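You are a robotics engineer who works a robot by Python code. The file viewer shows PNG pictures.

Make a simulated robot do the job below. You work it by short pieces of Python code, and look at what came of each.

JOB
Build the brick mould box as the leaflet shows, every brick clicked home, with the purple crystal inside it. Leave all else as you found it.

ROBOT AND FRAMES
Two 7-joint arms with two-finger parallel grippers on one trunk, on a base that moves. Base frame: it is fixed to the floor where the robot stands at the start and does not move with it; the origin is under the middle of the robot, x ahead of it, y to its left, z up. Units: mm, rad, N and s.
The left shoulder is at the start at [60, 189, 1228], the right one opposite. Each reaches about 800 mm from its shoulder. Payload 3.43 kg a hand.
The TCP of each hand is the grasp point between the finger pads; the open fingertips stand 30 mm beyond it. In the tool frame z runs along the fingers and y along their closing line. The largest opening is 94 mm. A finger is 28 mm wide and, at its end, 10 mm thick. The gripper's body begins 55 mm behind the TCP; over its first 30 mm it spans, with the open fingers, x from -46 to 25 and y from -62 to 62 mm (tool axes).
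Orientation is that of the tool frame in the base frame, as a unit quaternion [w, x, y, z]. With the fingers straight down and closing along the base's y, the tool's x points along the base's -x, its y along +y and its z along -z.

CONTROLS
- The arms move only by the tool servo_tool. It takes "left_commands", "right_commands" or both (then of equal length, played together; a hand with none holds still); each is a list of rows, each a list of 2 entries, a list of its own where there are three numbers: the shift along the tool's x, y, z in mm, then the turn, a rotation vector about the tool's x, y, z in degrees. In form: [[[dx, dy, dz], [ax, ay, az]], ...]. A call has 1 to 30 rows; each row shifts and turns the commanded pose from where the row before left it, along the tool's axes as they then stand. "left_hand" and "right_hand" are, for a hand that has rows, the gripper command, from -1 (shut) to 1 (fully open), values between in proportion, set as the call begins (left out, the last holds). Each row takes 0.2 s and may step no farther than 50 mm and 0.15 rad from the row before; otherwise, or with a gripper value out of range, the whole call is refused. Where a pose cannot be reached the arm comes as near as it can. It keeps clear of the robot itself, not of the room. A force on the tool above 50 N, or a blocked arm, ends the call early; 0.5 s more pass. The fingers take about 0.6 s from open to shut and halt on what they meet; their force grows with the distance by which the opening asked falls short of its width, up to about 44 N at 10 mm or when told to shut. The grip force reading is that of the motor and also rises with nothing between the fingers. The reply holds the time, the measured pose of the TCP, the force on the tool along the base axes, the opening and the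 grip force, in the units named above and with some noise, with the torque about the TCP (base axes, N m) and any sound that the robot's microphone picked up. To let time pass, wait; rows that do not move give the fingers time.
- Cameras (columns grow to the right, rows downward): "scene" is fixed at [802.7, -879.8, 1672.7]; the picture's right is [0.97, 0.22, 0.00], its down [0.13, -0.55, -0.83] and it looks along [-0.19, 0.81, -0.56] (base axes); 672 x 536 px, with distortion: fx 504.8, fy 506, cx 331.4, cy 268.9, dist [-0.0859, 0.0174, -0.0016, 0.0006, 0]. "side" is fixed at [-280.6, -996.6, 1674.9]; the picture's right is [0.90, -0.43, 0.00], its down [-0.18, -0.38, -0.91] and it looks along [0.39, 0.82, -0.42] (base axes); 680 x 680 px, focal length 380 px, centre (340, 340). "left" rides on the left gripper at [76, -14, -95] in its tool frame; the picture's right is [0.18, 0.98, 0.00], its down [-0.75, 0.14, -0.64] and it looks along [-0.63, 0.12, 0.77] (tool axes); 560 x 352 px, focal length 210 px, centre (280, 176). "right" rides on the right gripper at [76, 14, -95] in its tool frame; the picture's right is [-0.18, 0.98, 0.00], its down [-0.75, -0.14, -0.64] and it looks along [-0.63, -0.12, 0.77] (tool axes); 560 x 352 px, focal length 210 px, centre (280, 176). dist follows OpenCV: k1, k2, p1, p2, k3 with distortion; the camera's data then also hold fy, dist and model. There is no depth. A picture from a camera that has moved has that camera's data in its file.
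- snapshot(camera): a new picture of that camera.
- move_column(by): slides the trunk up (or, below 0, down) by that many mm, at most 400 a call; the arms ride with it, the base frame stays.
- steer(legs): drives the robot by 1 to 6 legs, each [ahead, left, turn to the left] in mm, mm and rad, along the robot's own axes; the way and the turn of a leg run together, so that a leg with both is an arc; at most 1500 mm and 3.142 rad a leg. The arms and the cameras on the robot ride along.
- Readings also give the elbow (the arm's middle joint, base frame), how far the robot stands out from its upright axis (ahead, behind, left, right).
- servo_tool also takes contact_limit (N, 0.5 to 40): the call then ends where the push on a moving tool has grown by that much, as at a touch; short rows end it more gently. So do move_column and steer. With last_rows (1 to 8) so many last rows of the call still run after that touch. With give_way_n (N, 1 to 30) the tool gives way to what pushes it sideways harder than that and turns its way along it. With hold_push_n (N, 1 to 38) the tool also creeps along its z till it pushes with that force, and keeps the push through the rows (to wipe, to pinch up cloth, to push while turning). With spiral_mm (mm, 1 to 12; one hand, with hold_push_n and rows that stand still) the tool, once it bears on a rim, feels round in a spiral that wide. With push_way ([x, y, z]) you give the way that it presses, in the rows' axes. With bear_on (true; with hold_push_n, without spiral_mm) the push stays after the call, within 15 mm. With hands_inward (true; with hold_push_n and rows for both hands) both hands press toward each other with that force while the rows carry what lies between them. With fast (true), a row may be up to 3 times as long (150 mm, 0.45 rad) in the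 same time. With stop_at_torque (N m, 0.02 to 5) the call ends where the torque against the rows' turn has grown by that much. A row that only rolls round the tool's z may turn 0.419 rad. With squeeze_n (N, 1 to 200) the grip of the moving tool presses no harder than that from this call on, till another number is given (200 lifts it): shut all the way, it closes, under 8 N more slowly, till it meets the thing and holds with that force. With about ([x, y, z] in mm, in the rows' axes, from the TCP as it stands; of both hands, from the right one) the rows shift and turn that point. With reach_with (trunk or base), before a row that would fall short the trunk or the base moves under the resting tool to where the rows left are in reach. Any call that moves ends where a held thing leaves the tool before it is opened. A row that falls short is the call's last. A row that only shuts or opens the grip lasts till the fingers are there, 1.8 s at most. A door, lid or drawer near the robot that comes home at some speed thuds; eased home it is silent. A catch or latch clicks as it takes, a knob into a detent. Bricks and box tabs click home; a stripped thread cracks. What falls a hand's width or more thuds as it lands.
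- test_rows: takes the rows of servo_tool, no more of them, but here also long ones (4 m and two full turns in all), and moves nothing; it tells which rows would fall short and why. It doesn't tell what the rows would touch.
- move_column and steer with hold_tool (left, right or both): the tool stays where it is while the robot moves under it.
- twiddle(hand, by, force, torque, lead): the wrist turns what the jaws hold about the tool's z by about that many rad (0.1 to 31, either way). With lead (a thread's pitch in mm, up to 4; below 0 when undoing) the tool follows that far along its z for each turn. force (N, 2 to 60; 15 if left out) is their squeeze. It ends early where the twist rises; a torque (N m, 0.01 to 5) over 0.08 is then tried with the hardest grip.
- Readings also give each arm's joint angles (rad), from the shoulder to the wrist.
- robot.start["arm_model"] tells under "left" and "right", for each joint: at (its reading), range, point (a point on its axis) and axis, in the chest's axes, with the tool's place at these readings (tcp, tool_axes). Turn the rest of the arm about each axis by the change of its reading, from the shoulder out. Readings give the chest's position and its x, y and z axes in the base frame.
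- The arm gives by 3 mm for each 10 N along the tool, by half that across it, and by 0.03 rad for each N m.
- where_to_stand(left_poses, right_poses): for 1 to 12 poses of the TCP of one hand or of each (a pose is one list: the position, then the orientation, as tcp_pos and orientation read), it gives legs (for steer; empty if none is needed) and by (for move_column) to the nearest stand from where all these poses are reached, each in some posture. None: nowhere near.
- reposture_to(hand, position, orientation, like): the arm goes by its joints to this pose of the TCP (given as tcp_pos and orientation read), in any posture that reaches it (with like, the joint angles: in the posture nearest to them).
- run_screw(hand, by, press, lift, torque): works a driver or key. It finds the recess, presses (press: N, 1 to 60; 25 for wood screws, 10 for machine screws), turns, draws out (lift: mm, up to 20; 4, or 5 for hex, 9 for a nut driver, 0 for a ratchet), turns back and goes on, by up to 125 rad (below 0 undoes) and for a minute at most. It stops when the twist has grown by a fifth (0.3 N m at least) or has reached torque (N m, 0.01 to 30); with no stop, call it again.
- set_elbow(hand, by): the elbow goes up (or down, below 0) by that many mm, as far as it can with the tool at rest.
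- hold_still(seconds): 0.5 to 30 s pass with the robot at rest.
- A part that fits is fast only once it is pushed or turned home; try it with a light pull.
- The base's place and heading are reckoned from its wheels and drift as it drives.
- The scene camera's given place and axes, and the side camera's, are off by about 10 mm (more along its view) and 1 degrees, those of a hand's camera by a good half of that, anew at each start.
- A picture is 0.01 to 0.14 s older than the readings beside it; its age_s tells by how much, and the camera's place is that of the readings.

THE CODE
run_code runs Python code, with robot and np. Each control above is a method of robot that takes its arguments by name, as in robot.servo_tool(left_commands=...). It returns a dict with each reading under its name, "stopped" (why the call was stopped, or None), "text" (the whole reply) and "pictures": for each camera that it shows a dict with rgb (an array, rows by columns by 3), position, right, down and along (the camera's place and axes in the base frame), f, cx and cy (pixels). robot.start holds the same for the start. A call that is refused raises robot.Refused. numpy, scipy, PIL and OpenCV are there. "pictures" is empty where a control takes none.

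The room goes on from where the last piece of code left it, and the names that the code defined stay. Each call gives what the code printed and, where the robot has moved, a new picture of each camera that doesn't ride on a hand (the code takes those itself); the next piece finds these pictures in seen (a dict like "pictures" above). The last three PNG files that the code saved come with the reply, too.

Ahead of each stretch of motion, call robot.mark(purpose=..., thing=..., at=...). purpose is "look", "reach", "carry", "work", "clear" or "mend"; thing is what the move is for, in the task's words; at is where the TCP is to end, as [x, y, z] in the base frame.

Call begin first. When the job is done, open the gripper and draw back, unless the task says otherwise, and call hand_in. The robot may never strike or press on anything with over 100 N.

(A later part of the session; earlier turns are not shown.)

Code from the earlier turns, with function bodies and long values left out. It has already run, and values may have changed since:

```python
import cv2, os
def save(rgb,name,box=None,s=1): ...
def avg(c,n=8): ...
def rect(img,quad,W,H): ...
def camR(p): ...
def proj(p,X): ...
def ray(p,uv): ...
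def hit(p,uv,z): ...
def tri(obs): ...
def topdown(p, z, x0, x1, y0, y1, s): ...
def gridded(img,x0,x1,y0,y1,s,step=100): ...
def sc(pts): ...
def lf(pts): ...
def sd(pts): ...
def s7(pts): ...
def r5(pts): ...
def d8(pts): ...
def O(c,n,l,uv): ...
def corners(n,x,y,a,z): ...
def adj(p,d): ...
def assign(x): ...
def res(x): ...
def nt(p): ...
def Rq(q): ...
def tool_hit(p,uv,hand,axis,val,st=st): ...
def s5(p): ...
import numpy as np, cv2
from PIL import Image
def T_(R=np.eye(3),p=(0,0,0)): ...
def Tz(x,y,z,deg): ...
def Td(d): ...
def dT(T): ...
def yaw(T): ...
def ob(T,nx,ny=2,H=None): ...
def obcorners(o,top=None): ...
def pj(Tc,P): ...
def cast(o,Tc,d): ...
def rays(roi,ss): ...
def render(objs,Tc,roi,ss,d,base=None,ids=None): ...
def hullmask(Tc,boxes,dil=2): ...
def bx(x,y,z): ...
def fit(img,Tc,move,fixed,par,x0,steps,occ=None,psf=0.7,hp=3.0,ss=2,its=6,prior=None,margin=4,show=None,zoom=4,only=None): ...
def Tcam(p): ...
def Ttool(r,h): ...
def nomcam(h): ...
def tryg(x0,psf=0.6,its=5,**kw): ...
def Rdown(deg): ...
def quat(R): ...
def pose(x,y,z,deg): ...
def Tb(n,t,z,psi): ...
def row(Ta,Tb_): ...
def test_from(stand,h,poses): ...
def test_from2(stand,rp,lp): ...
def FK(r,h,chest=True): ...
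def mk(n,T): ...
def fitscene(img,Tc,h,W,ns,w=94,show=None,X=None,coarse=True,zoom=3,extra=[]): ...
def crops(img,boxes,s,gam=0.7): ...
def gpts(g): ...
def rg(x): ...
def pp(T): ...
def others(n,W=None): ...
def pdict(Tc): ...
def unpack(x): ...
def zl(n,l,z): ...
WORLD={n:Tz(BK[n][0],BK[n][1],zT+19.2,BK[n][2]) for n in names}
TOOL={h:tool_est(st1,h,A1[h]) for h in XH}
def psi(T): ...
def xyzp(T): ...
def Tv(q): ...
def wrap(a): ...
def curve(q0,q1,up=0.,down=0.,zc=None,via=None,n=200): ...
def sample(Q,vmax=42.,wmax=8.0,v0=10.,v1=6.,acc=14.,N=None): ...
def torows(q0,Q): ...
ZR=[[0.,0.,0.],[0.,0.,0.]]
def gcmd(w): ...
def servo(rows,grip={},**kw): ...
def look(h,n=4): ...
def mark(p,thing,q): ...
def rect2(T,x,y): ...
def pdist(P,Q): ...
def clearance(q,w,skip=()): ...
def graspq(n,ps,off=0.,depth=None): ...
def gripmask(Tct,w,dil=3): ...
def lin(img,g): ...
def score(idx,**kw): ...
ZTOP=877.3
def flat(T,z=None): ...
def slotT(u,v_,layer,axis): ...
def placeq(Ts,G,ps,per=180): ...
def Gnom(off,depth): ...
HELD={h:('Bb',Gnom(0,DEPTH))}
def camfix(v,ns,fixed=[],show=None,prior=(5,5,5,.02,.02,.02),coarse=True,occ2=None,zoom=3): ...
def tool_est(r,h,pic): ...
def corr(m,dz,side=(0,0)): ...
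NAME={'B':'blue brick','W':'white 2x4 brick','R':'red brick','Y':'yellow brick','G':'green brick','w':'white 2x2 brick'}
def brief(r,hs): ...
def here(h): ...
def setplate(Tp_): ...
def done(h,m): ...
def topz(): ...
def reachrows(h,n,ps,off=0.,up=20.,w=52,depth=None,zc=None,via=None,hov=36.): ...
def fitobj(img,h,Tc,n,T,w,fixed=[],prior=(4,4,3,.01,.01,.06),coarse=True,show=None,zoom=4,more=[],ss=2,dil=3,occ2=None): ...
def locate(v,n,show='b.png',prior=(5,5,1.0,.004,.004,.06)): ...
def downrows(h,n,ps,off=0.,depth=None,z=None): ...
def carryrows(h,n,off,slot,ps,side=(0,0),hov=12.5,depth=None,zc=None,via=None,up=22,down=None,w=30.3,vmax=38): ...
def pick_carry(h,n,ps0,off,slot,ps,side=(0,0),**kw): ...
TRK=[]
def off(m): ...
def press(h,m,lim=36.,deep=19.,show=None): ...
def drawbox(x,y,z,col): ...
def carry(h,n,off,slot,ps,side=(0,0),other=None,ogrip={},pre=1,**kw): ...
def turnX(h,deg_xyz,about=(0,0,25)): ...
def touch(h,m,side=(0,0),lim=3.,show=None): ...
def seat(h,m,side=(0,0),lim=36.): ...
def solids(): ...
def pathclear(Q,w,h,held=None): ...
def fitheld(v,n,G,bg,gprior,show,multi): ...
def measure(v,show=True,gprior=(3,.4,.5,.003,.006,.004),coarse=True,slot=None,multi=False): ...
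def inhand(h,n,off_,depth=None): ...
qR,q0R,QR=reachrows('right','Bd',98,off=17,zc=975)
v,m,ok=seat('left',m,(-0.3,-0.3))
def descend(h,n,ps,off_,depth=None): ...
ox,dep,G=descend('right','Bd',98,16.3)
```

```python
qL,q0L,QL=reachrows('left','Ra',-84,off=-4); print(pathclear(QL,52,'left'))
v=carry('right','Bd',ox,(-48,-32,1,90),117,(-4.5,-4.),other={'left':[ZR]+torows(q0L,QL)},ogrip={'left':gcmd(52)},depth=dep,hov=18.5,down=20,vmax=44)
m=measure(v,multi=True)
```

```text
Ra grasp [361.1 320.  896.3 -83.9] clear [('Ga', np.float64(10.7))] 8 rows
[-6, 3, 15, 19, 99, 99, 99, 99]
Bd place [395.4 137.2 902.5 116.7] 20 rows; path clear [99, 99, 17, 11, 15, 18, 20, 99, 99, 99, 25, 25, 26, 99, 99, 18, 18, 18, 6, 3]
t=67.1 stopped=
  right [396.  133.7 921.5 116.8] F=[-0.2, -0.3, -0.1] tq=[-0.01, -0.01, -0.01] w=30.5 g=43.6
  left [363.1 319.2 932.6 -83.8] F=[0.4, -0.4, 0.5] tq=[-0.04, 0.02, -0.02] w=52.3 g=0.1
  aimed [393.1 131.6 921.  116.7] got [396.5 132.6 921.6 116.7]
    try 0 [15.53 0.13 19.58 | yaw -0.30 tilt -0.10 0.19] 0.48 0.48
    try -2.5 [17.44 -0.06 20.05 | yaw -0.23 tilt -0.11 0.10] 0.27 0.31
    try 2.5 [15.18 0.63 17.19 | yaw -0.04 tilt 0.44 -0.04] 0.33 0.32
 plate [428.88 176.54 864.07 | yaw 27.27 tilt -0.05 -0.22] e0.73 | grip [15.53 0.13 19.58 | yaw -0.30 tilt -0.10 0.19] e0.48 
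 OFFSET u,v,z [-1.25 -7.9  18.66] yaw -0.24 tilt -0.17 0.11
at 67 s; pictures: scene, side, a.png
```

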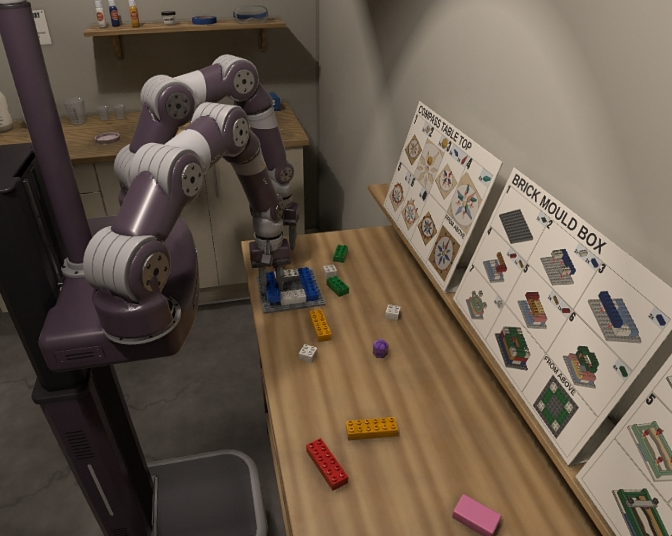

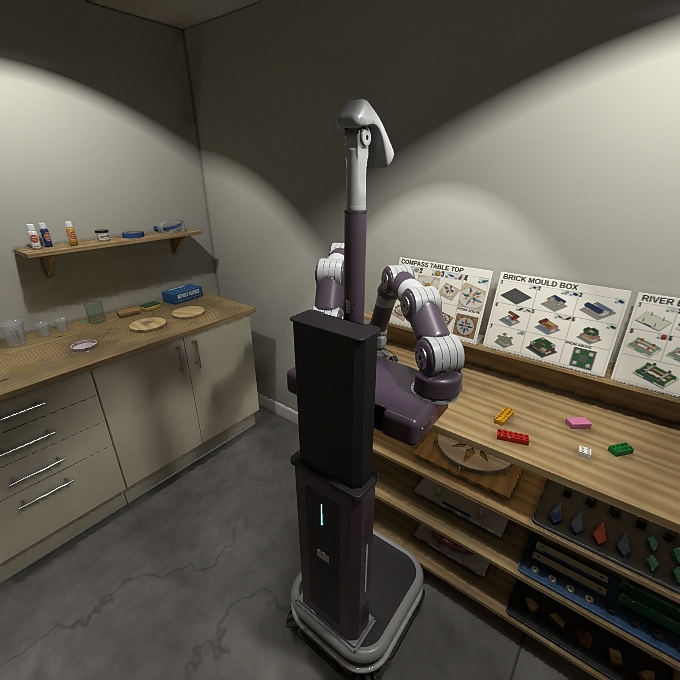

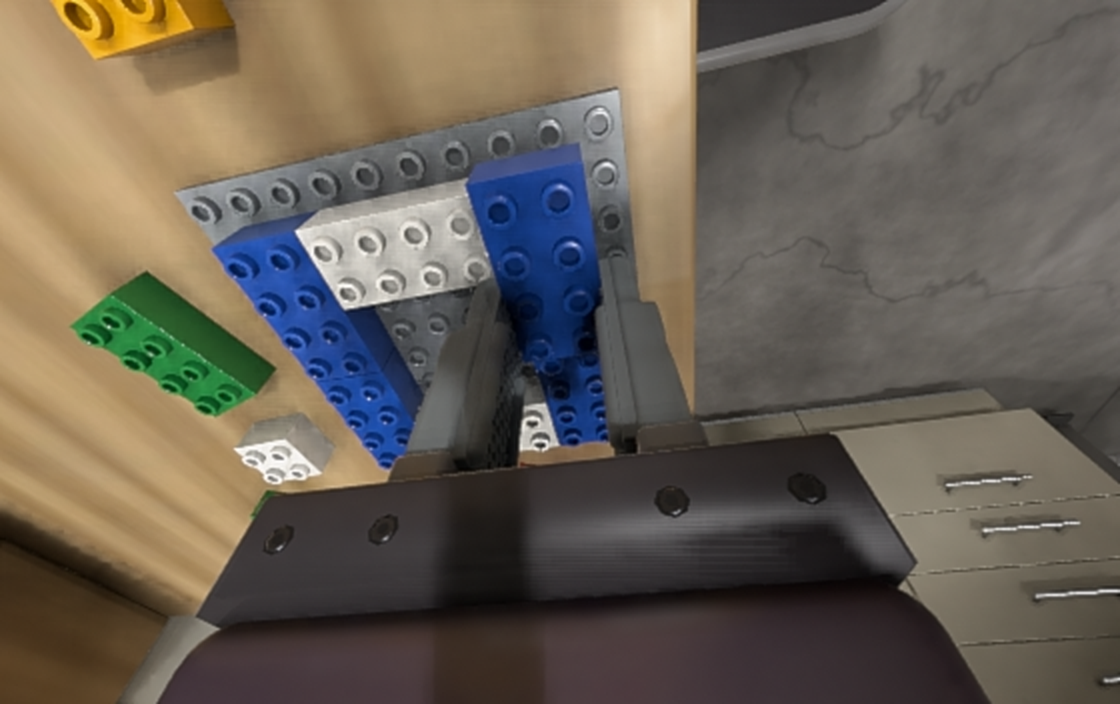

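```python
def small(name,W=1300):
    if os.path.exists(name):
        im=Image.open(name); s=min(1,W/im.width,1000/im.height); im.resize((int(im.width*s),int(im.height*s)),Image.LANCZOS).save(name)
def touch(h,m,side=(0,0),lim=3.,show=None,pre=None):
    HELD[h]=(HELD[h][0],m['G']); setplate(m['P']); o0=off(m)
    q0,qa=corr(m,7.0,side); _,qb=corr(m,-2.5,side)
    d=np.linalg.norm((qa-q0)[:2]); Q=([q0+(qa-q0)*.55] if d>2.5 else [])
    if pre: Q=[corr(m,z,(a,b))[1] for a,b,z in pre]
    Q+=[qa]+[qa+(qb-qa)*k/5 for k in range(1,6)]
    r=servo({h:torows(q0,Q)},contact_limit=lim)
    v=look(h); m2=measure(v,show=show); TRK.append((h,o0,off(m2),side))
    if show: small('b.png')
    return v,m2
v,m=touch('right',m,(-0.4,0.3),pre=[(-1.5,-4,17.3),(-1.3,0,16.),(-1.,0.4,13.5),(-.7,.4,10)],show=True)
```

```text
t=69.5 stopped=stopped in row 10 (right hand): the force on the tool changed by as much as
  right [391.3 141.3 905.5 117.1] F=[0.1, 0.5, -1.4] tq=[0.02, 0.01, -0.01] w=30.5 g=43.7
 plate [428.14 178.25 864.04 | yaw 27.06 tilt -0.10 -0.15] e0.72 | grip [15.57 0.17 19.54 | yaw -0.30 tilt -0.19 0.24] e0.52 
 OFFSET u,v,z [-2.33  0.57  3.83] yaw 0.26 tilt -0.38 0.07
at 70 s; pictures: scene, side, b.png
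```

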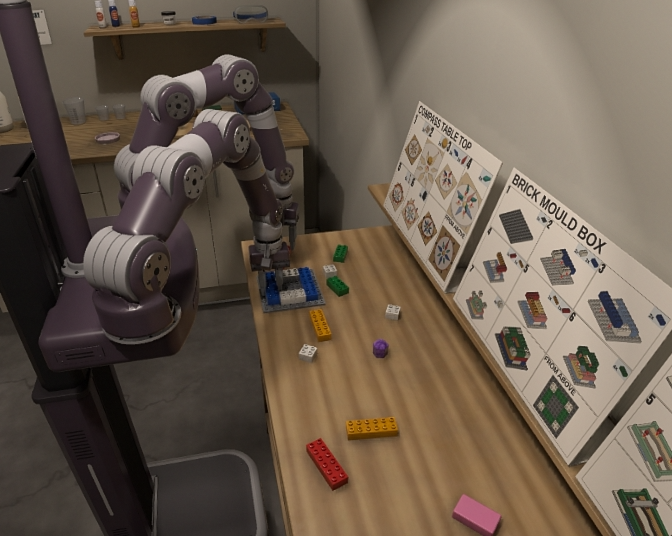

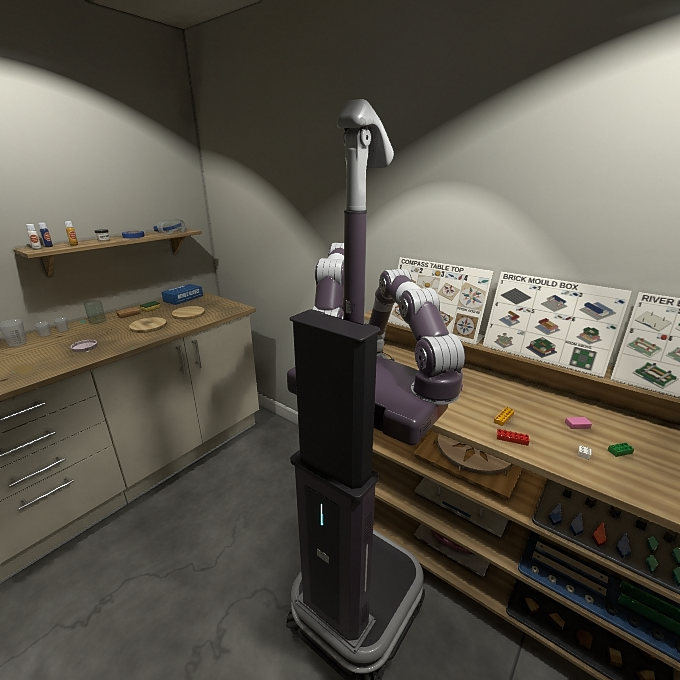

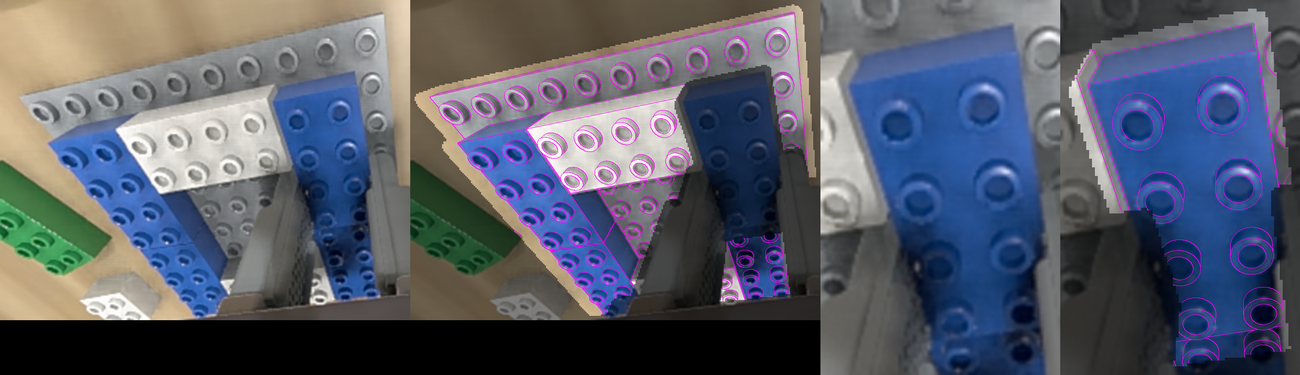

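```python
def press(h,m,lim=36.,deep=19.,show=None,side=(0,0)):
    HELD[h]=(HELD[h][0],m['G']); setplate(m['P']); o=off(m); z=max(o[2],0)
    if z>2.0 and np.hypot(o[0],o[1])>0.5:
        q0,qa=corr(m,z,side); Q=[q0+(qa-q0)*.6,qa,qa+[0,0,-.7,0]]
    else:
        q0=xyzp(m['tool']); qa=q0.copy(); Q=[]
    n=int(np.ceil((z+deep)/2.6)); Q+=[qa+[0,0,-(z+deep)*k/n,0] for k in range(1,n+1)]
    mark('work',NAME[HELD[h][0][0]],corr(m,0)[1])
    r=servo({h:torows(q0,Q)},contact_limit=lim); clicked='click' in r['text']
    v=look(h); m2=measure(v,show=show); print('CLICK' if clicked else 'no click'); return v,m2,clicked
v,m,ok=press('right',m,side=(0.1,0.4)); save(v['img'],'a.png',None,2)
```

```text
t=72.4 stopped=stopped in row 12 (right hand): the force on the tool changed by as much as
  right [392.5 142.9 902.3 117.1] F=[0.5, 1.4, 2.1] tq=[-0.01, 0.0, 0.06] w=30.5 g=44.3
  > heard: click
 plate [428.29 178.02 863.98 | yaw 27.27 tilt -0.01 -0.20] e0.70 | grip [15.67 0.14 19.33 | yaw -0.20 tilt -0.13 0.24] e0.58 
 OFFSET u,v,z [ 0.11  0.16 -0.26] yaw -0.02 tilt -0.34 -0.00
CLICK
at 72 s; pictures: scene, side, a.png
```

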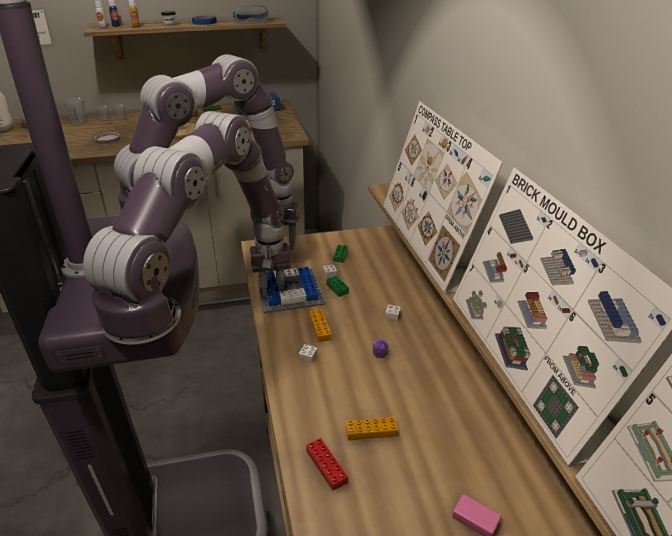

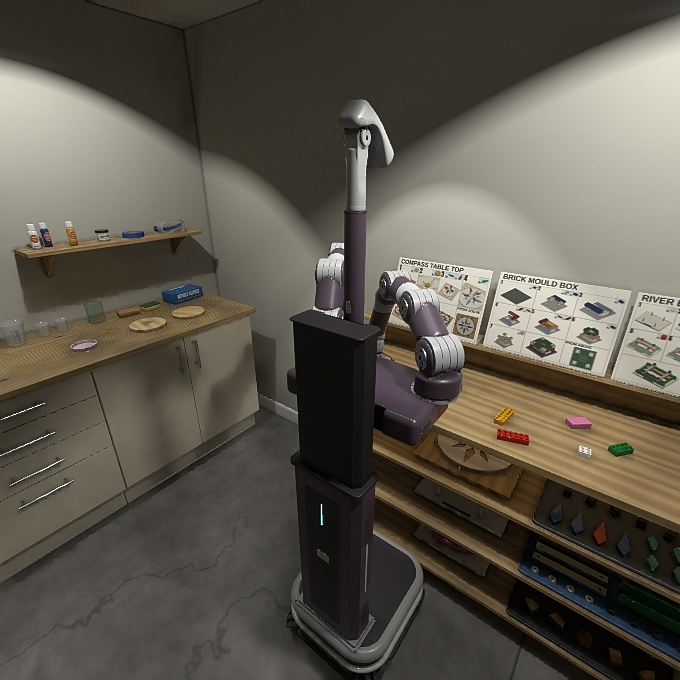

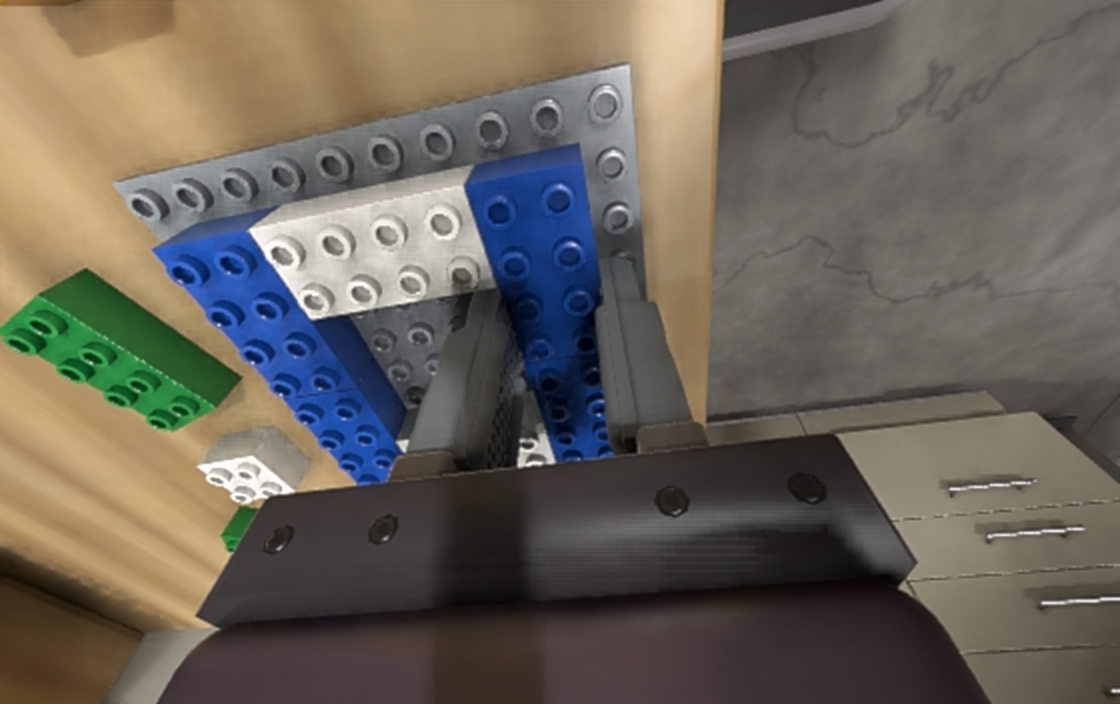

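```python
done('right',m)
S2=avg('scene',24)['rgb']; S2=S2+0.9*(S2-cv2.GaussianBlur(S2,(0,0),1.0))
q=[[440+296/4,150+70/4],[440+985/4,150+595/4],[440+515/4,150+1262/4],[440+52/4,150+595/4]]
Rr=rect(S2,q,2800,2000); Rr=255*(np.clip(Rr/205,0,1))**0.8
save(np.concatenate([np.concatenate([Rr[880:1380,200:850],Rr[880:1380,1100:1750]],1),np.concatenate([Rr[880:1380,2000:2650],Rr[1420:1920,1080:1730]],1)]),'a.png')
```

```text
at 72 s; pictures: a.png
```

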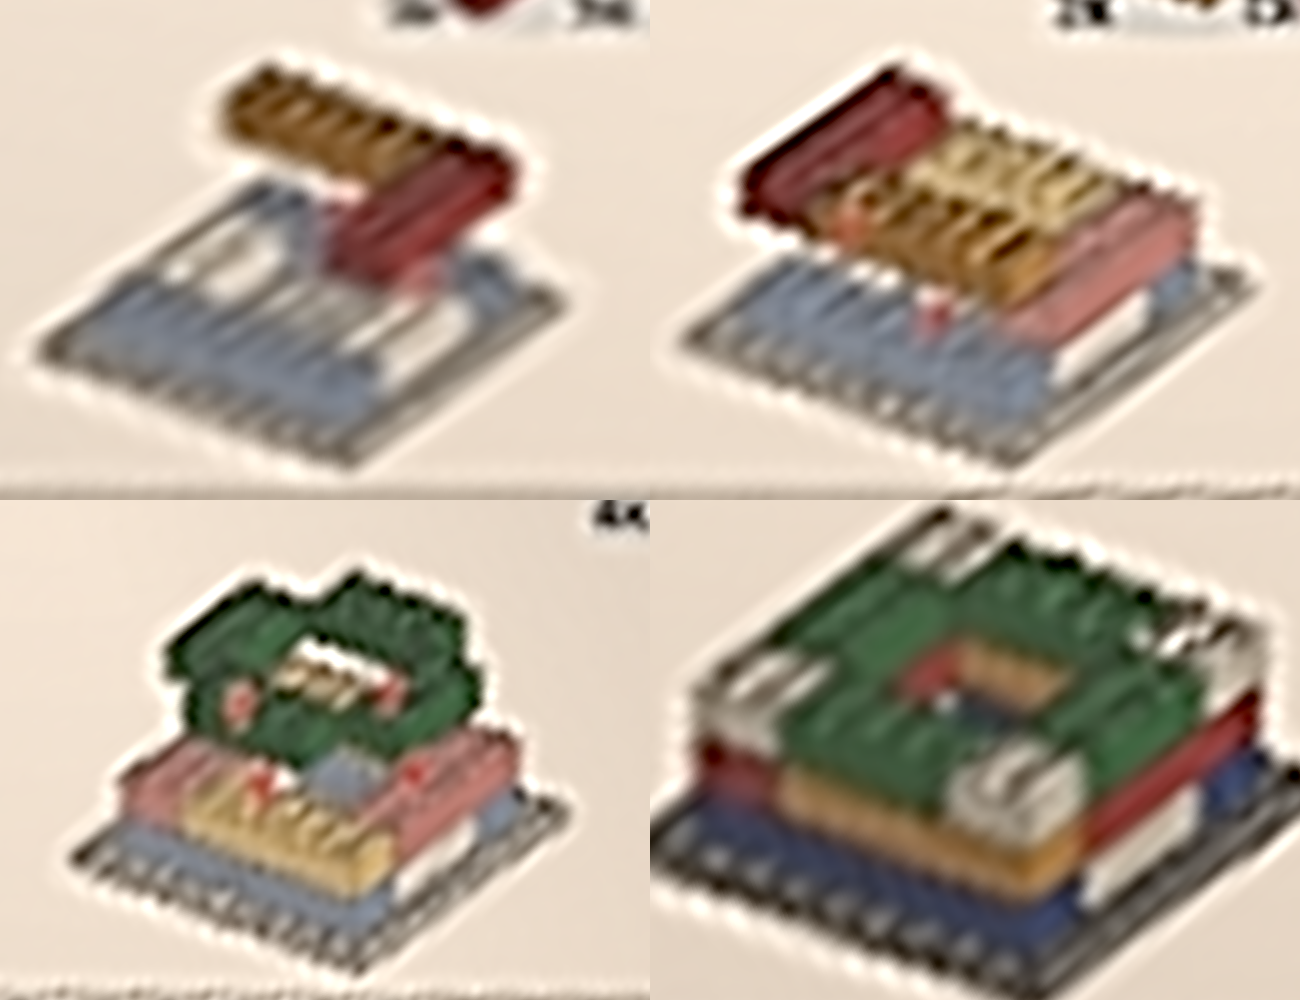

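```python
ERR={}
def goto(h,n,ps,off_=0.,w=52,**kw):
    q,q0,Q=reachrows(h,n,ps,off_,w=w,**kw); print(pathclear(Q,w,h)); mark('reach',NAME[n[0]],q)
    r=servo({h:[ZR]+torows(q0,Q)},{h:gcmd(w)}); ERR[h]=here(h)-Q[-1]; print(' err',ERR[h].round(1))
    if r['stopped']: raise RuntimeError('stopped')
def downrows(h,n,ps,off=0.,depth=None,z=None):
    WORLD[n][2,3]=0.5*(WORLD[n][2,3]+ZTOP) if z is None else z
    q=graspq(n,ps,off,depth); q0=xyzp(TOOL[h]); e=ERR.pop(h,np.zeros(4))*[.5,.5,.3,0]
    return q,torows(q0,sample(curve(q0,q+e,0,20),vmax=16,v0=8,v1=3,acc=6))
def carry(h,n,off,slot,ps,side=(0,0),other=None,ogrip={},pre=1,**kw):
    qp,q0,Q=carryrows(h,n,off,slot,ps,side,**kw); mark('carry',NAME[n[0]],qp)
    rows={h:[ZR]*pre+torows(q0,Q)}
    if other: rows.update(other)
    N=max(map(len,rows.values())); t=robot.test_rows(**{k+'_commands':x+[ZR]*(N-len(x)) for k,x in rows.items()})['text']
    if 'every row' not in t: raise RuntimeError(t)
    r=servo(rows,{h:-1,**ogrip})
    v=look(h); ERR[h]=xyzp(v['tool'])-Q[-1]; print('  err',ERR[h].round(1)); save(v['img'],'a.png',None,2)
    return v
def touch(h,m,side=(0,0),lim=3.,show=None,pre=None):
    HELD[h]=(HELD[h][0],m['G']); setplate(m['P']); o0=off(m); e=ERR.pop(h,np.zeros(4))*[.5,.5,0,0]
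    q0,qa=corr(m,7.0,side); _,qb=corr(m,-2.5,side); qa=qa+e; qb=qb+e
    d=np.linalg.norm((qa-q0)[:2]); Q=([q0+(qa-q0)*.55] if d>2.5 else [])
    if pre: Q=[corr(m,z,(a,b))[1]+e for a,b,z in pre]
    Q+=[qa]+[qa+(qb-qa)*k/5 for k in range(1,6)]
    r=servo({h:torows(q0,Q)},contact_limit=lim)
    v=look(h); m2=measure(v,show=show); TRK.append((h,o0,off(m2),side,e))
    if show: small('b.png')
    return v,m2
goto('right','Ya',118,up=26)
ox,dep,G=descend('right','Ya',118,0.)
v=carry('right','Ya',ox,(48,16,2,90),117,depth=dep,up=34,zc=965)
m=measure(v,multi=True); small('b.png')
```

```text
Ya grasp [545.   50.9 896.3 118.2] clear [] 9 rows
[-7, 2, 15, 19, 40, 27, 25, 99, 99]
t=75.0 stopped=
  right [546.1  49.7 932.3 118. ] F=[-0.4, 1.1, 0.0] tq=[-0.02, 0.0, 0.01] w=52.5 g=0.0
 err [ 1.2 -1.7  0.4 -0.1]
Ya [545.00 50.91 877.30 | yaw -61.83 tilt 0.00 0.00] -> [545.41 50.73 876.48 | yaw -62.00 tilt -0.14 0.03] e0.66 
   log [545.32 50.98 875.79 | yaw -61.99 tilt 0.14 0.02] e0.46
 clear []
t=76.3 stopped=
  right [544.4  52.2 896.  118. ] F=[0.0, 0.7, -0.2] tq=[-0.03, 0.01, 0.01] w=52.5 g=0.1
 in hand [0.35 -0.83 18.36 | yaw -0.05 tilt 0.20 0.20] e0.47
Ya place [463.5 214.6 921.3 117.3] 10 rows; path clear [99, 99, 99, 48, 30, 32, 28, 22, 11, 8]
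t=79.0 stopped=
  right [464.6 215.7 932.7 117.1] F=[-0.7, 0.0, -0.8] tq=[-0.02, 0.01, 0.01] w=30.5 g=43.8
  err [ 0.5  0.8  0.5 -0.2]
    try 0 [0.86 0.09 18.39 | yaw -0.80 tilt -0.29 0.33] 0.41 0.43
    try -2.5 [0.84 0.07 18.46 | yaw -0.80 tilt -0.30 0.32] 0.25 0.42
    try 2.5 [1.53 0.05 14.09 | yaw -0.63 tilt 0.86 -0.02] 0.22 0.31
 plate [428.98 178.56 864.27 | yaw 27.23 tilt 0.07 -0.10] e0.67 | grip [0.86 0.09 18.39 | yaw -0.80 tilt -0.29 0.33] e0.41 
 OFFSET u,v,z [-0.2  -0.08 13.25] yaw 0.62 tilt -0.42 -0.25
at 79 s; pictures: scene, side, c.png, a.png, b.png
```

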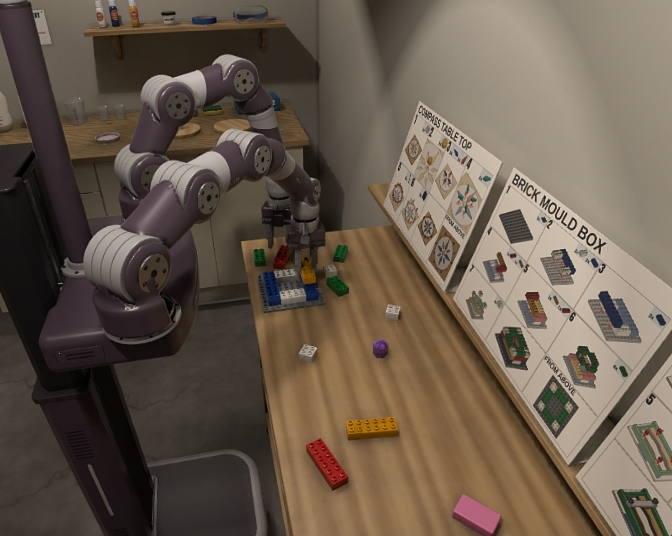

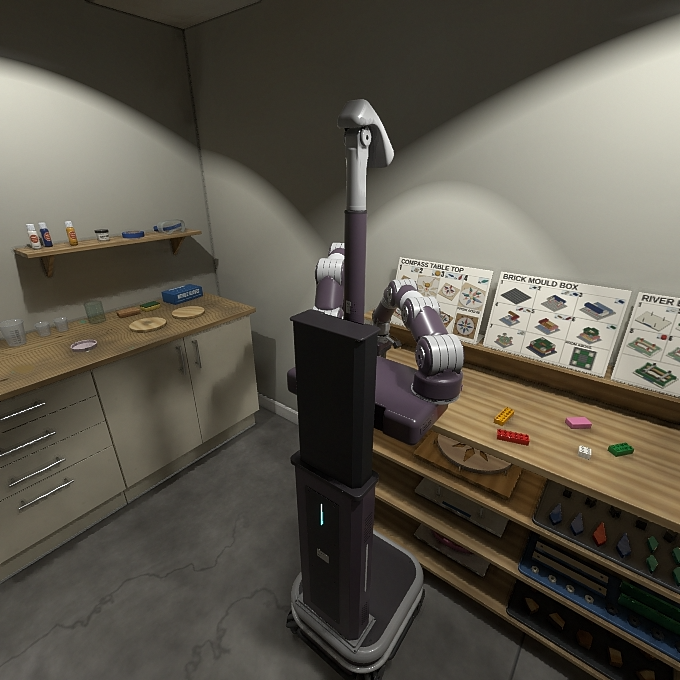

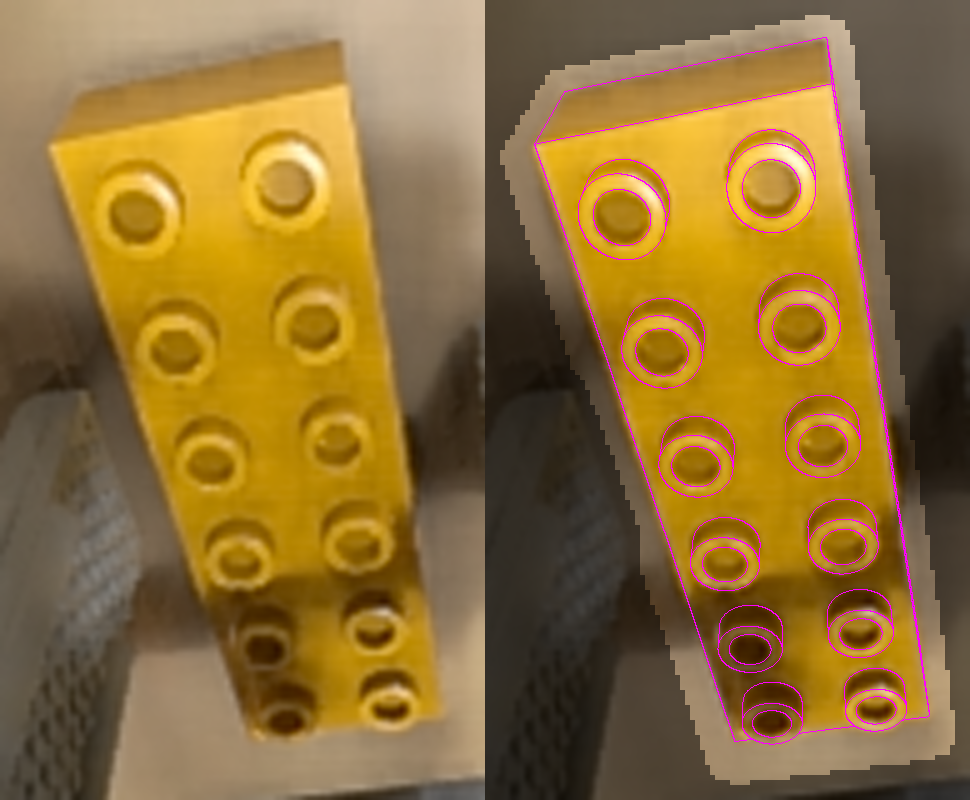

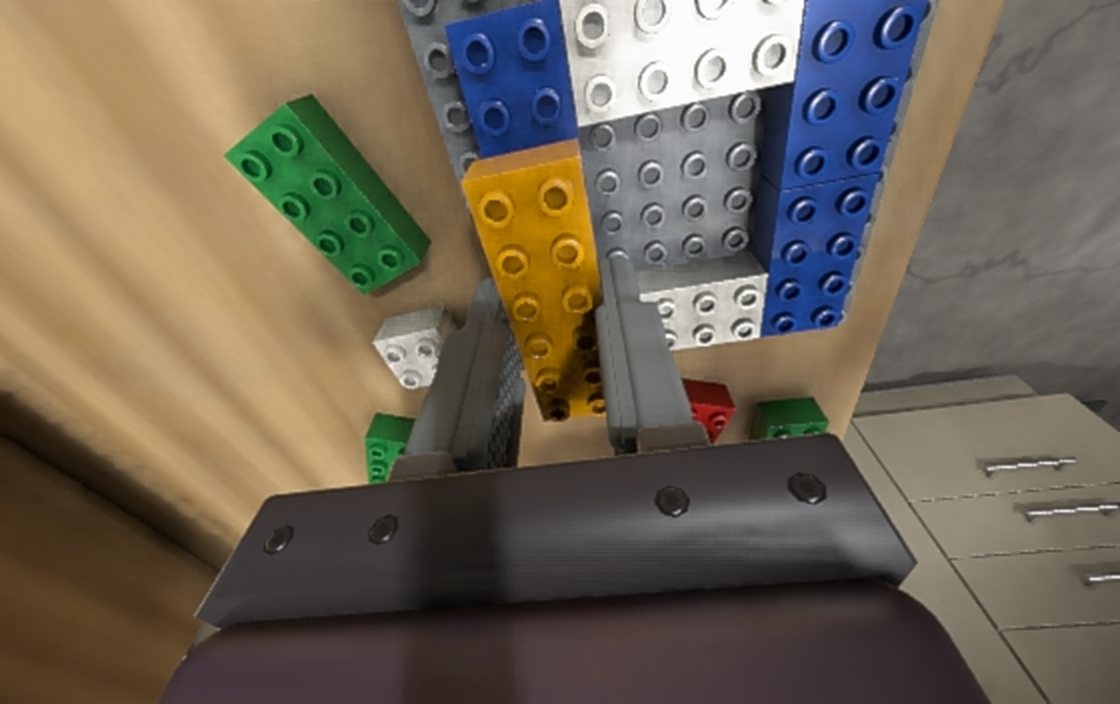

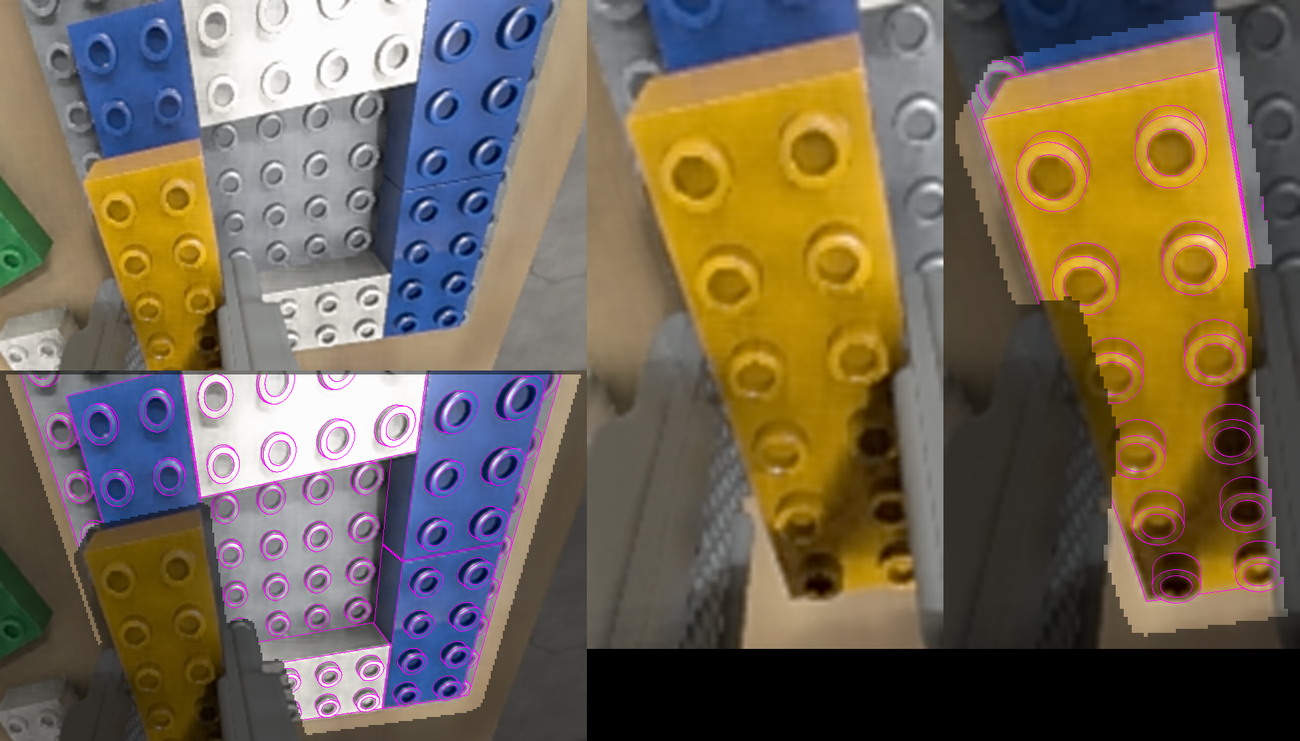

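```python
v,m,ok=seat('right',m,lim=38.)
```

```text
t=80.4 stopped=stopped in row 4 (right hand): the force on the tool changed by as much as 
  right [464.9 215.2 924.5 116.4] F=[-0.5, 0.3, -0.1] tq=[-0.02, -0.01, -0.03] w=30.5 g=43.5
 plate [428.70 178.29 863.87 | yaw 27.20 tilt 0.14 -0.22] e0.67 | grip [0.84 0.11 18.47 | yaw -0.75 tilt -0.30 0.42] e0.44 
 OFFSET u,v,z [ 0.57 -1.04  4.37] yaw 0.03 tilt -0.48 -0.29
t=83.5 stopped=stopped in row 12 (right hand): the force on the tool changed by as much as
  right [464.9 220.6 920.7 116.7] F=[0.3, 0.4, 2.9] tq=[-0.12, 0.09, 0.01] w=30.5 g=43.5
  > heard: click
 plate [430.30 182.70 864.64 | yaw 27.29 tilt 0.09 -0.17] e0.68 | grip [0.84 0.11 18.49 | yaw -0.67 tilt -0.19 0.52] e0.42 
 OFFSET u,v,z [0.17 0.07 0.15] yaw -0.01 tilt -0.28 -0.62
CLICK
at 84 s; pictures: scene, side, a.png
```

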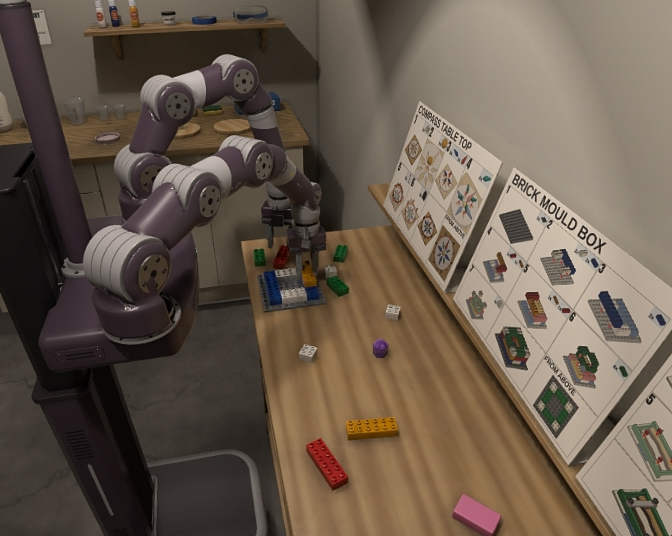

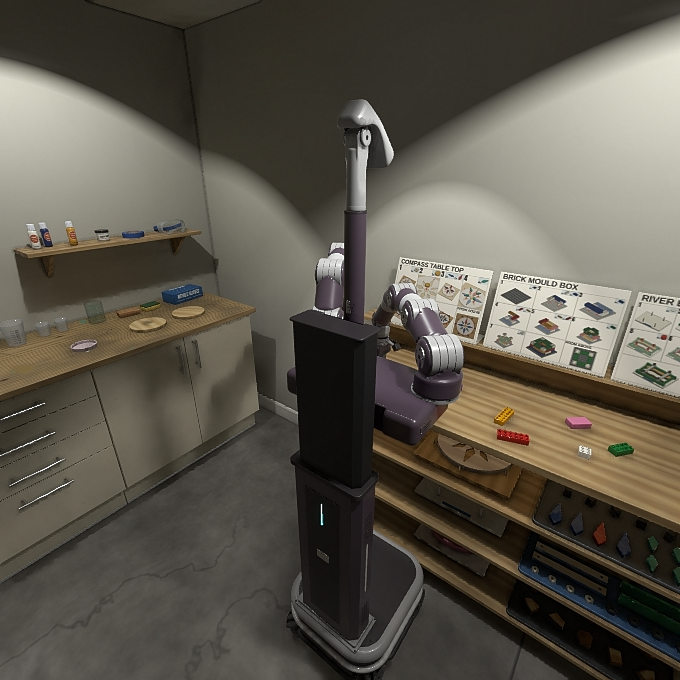

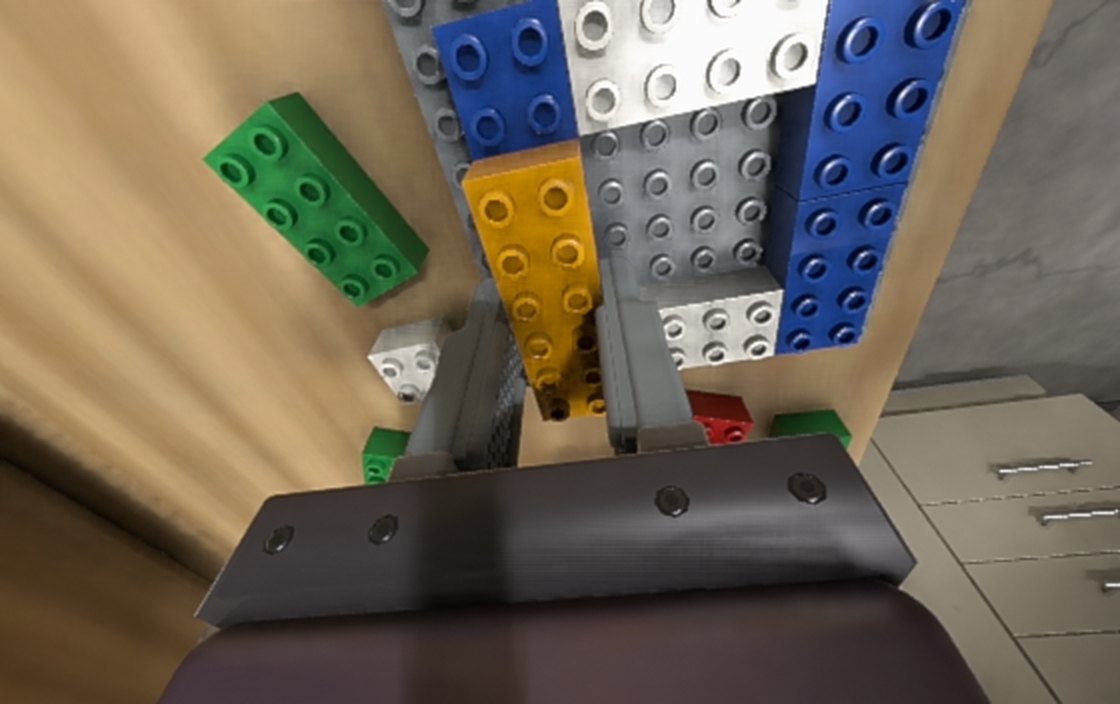

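```python
done('right',m)
ox,dep,G=descend('left','Ra',-84,-4.5)
qR,q0R,QR=reachrows('right','Yb',20,off=4.5,zc=985,up=24); print(pathclear(QR,52,'right'))
v=carry('left','Ra',ox,(16,-48,2,0),27,(0,-6),other={'right':[ZR]+torows(q0R,QR)},ogrip={'right':gcmd(52)},depth=dep,pre=2,up=40,zc=975)
ERR['right']=here('right')-QR[-1]
m=measure(v,multi=True); small('b.png')
```

```text
Ra [361.55 316.03 877.30 | yaw -83.94 tilt 0.00 0.00] -> [361.40 317.06 877.45 | yaw -84.34 tilt 0.10 0.05] e0.47 
   log [361.58 316.65 876.17 | yaw -84.44 tilt 0.04 0.03] e0.46
 clear [('Ga', np.float64(11.1))]
t=85.0 stopped=
  left [361.9 321.5 892.7 -84.3] F=[0.7, -0.2, -0.2] tq=[-0.02, 0.01, 0.0] w=52.3 g=0.0
 in hand [-5.30 0.16 16.65 | yaw 0.08 tilt 0.24 -0.53] e0.36
Yb grasp [ 723.7 -222.9  896.1   19.8] clear [] 17 rows
[13, 42, 57, 46, 50, 99, 99, 99, 99, 99, 99, 99, 99, 43, 34, 99, 99]
Ra place [461.8 144.9 919.5  27.3] 20 rows; path clear [99, 99, 99, 48, 51, 35, 20, 21, 23, 24, 25, 25, 25, 24, 23, 21, 18, 23, 11, 8]
t=90.8 stopped=
  left [466.9 139.7 934.7  27.1] F=[-0.1, -0.3, 0.6] tq=[0.01, -0.02, -0.01] w=30.7 g=43.7
  right [ 720.8 -221.7  930.2   19.9] F=[0.4, -0.8, -0.4] tq=[-0.02, 0.0, 0.02] w=52.3 g=0.1
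  err [ 1.2 -0.8  2.1 -0.2]
    try 0 [-5.69 -0.12 16.92 | yaw 0.20 tilt 0.04 -0.18] 0.55 0.59
    try -2.5 [-1.20 -0.35 14.38 | yaw 0.59 tilt -1.48 -0.01] 0.36 0.36
    try 2.5 [-5.54 -0.23 16.35 | yaw 0.29 tilt 0.07 -0.09] 0.38 0.56
 plate [431.61 180.76 864.74 | yaw 26.81 tilt 0.10 0.10] e0.67 | grip [-5.69 -0.12 16.92 | yaw 0.20 tilt 0.04 -0.18] e0.55 
 OFFSET u,v,z [ 1.02 -4.89 14.2 ] yaw 0.04 tilt 0.26 0.04
at 91 s; pictures: scene, side, c.png, a.png, b.png
```

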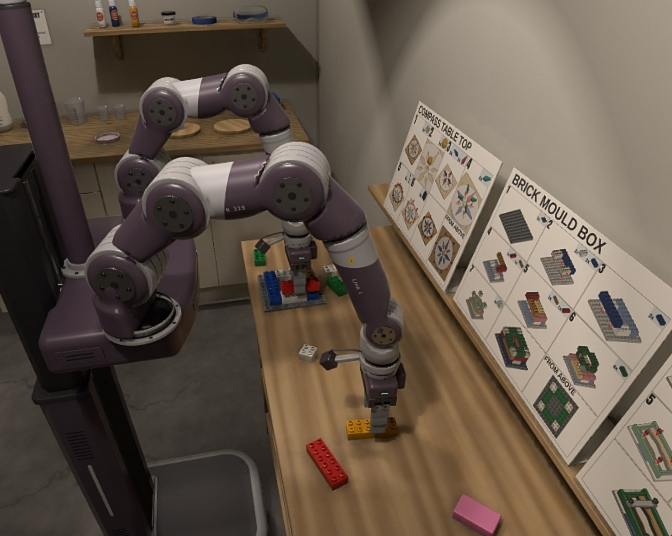

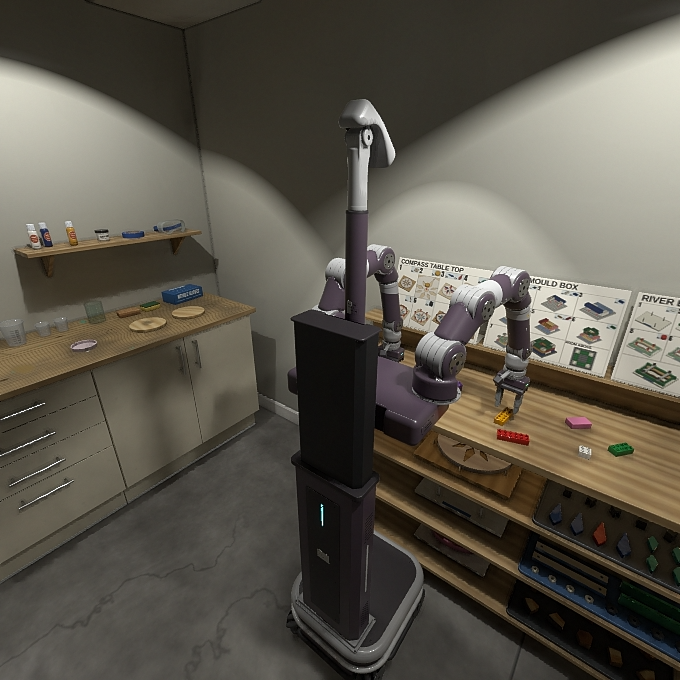

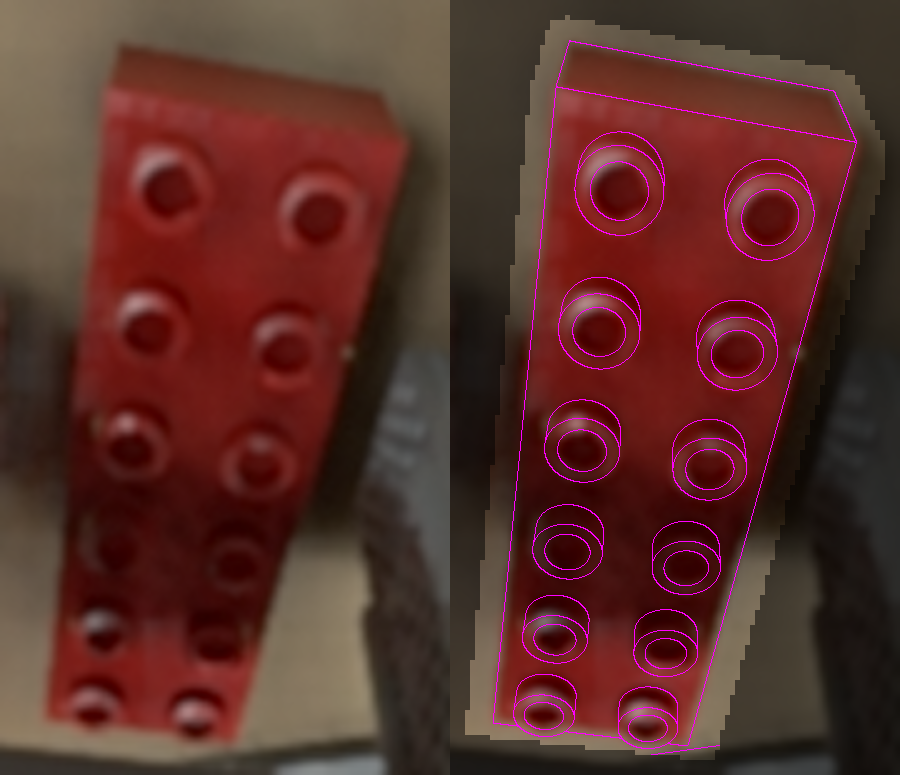

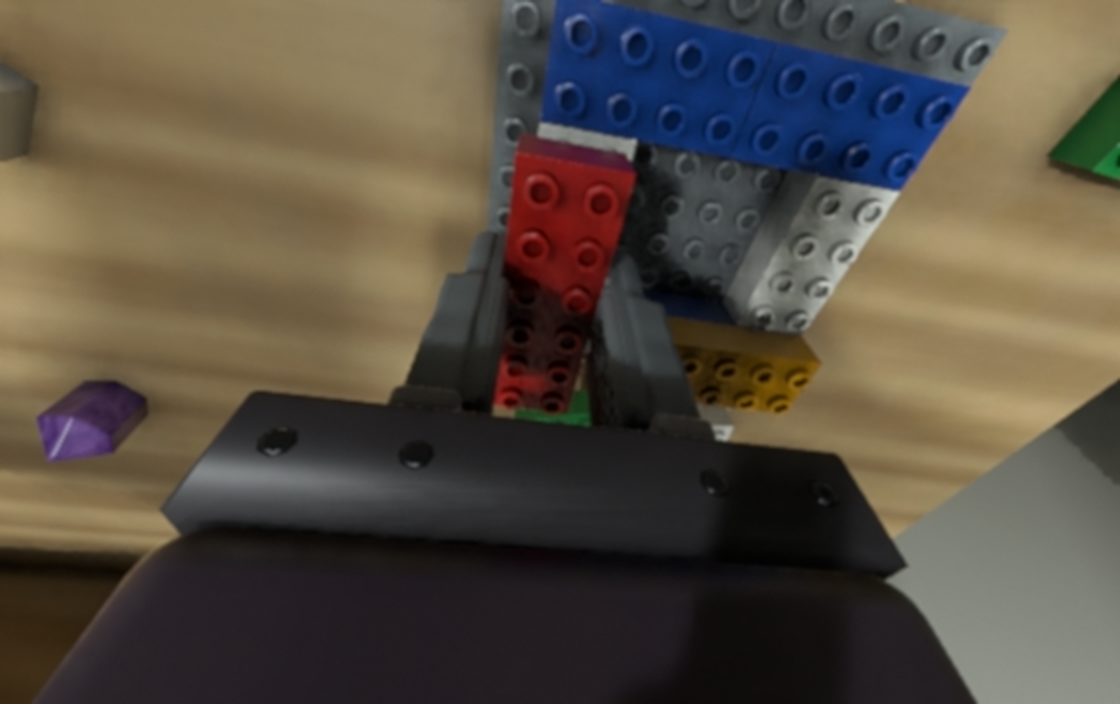

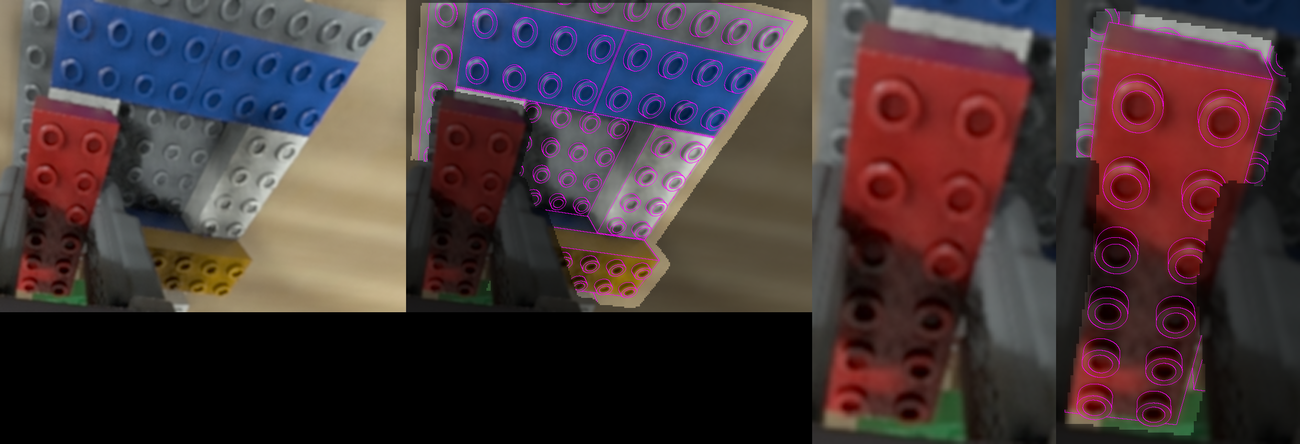

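```python
v,m,ok=seat('left',m,(0,-0.3),lim=38.)
```

```text
t=92.4 stopped=stopped in row 6 (left hand): the force on the tool changed by as much as w
  left [464.1 143.3 922.9  27. ] F=[-0.5, -0.5, -0.5] tq=[-0.01, -0.02, -0.02] w=30.7 g=44.3
 plate [431.61 180.89 864.14 | yaw 26.81 tilt 0.14 0.10] e0.66 | grip [-5.57 -0.10 16.74 | yaw 0.21 tilt 0.20 -0.52] e0.62 
 OFFSET u,v,z [0.27 0.2  3.8 ] yaw 0.01 tilt 0.39 0.37
t=94.6 stopped=stopped in row 8 (left hand): the force on the tool changed by as much as w
  left [463.2 142.6 920.   27.2] F=[0.5, 0.8, 2.1] tq=[0.15, -0.26, 0.01] w=30.7 g=44.4
  > heard: click
 plate [432.40 180.94 864.17 | yaw 27.03 tilt 0.10 0.13] e0.66 | grip [-5.36 -0.07 16.41 | yaw 0.14 tilt 0.22 -0.60] e0.57 
 OFFSET u,v,z [-0.01  0.26  0.53] yaw 0.07 tilt 0.03 0.27
CLICK
at 95 s; pictures: scene, side, a.png
```

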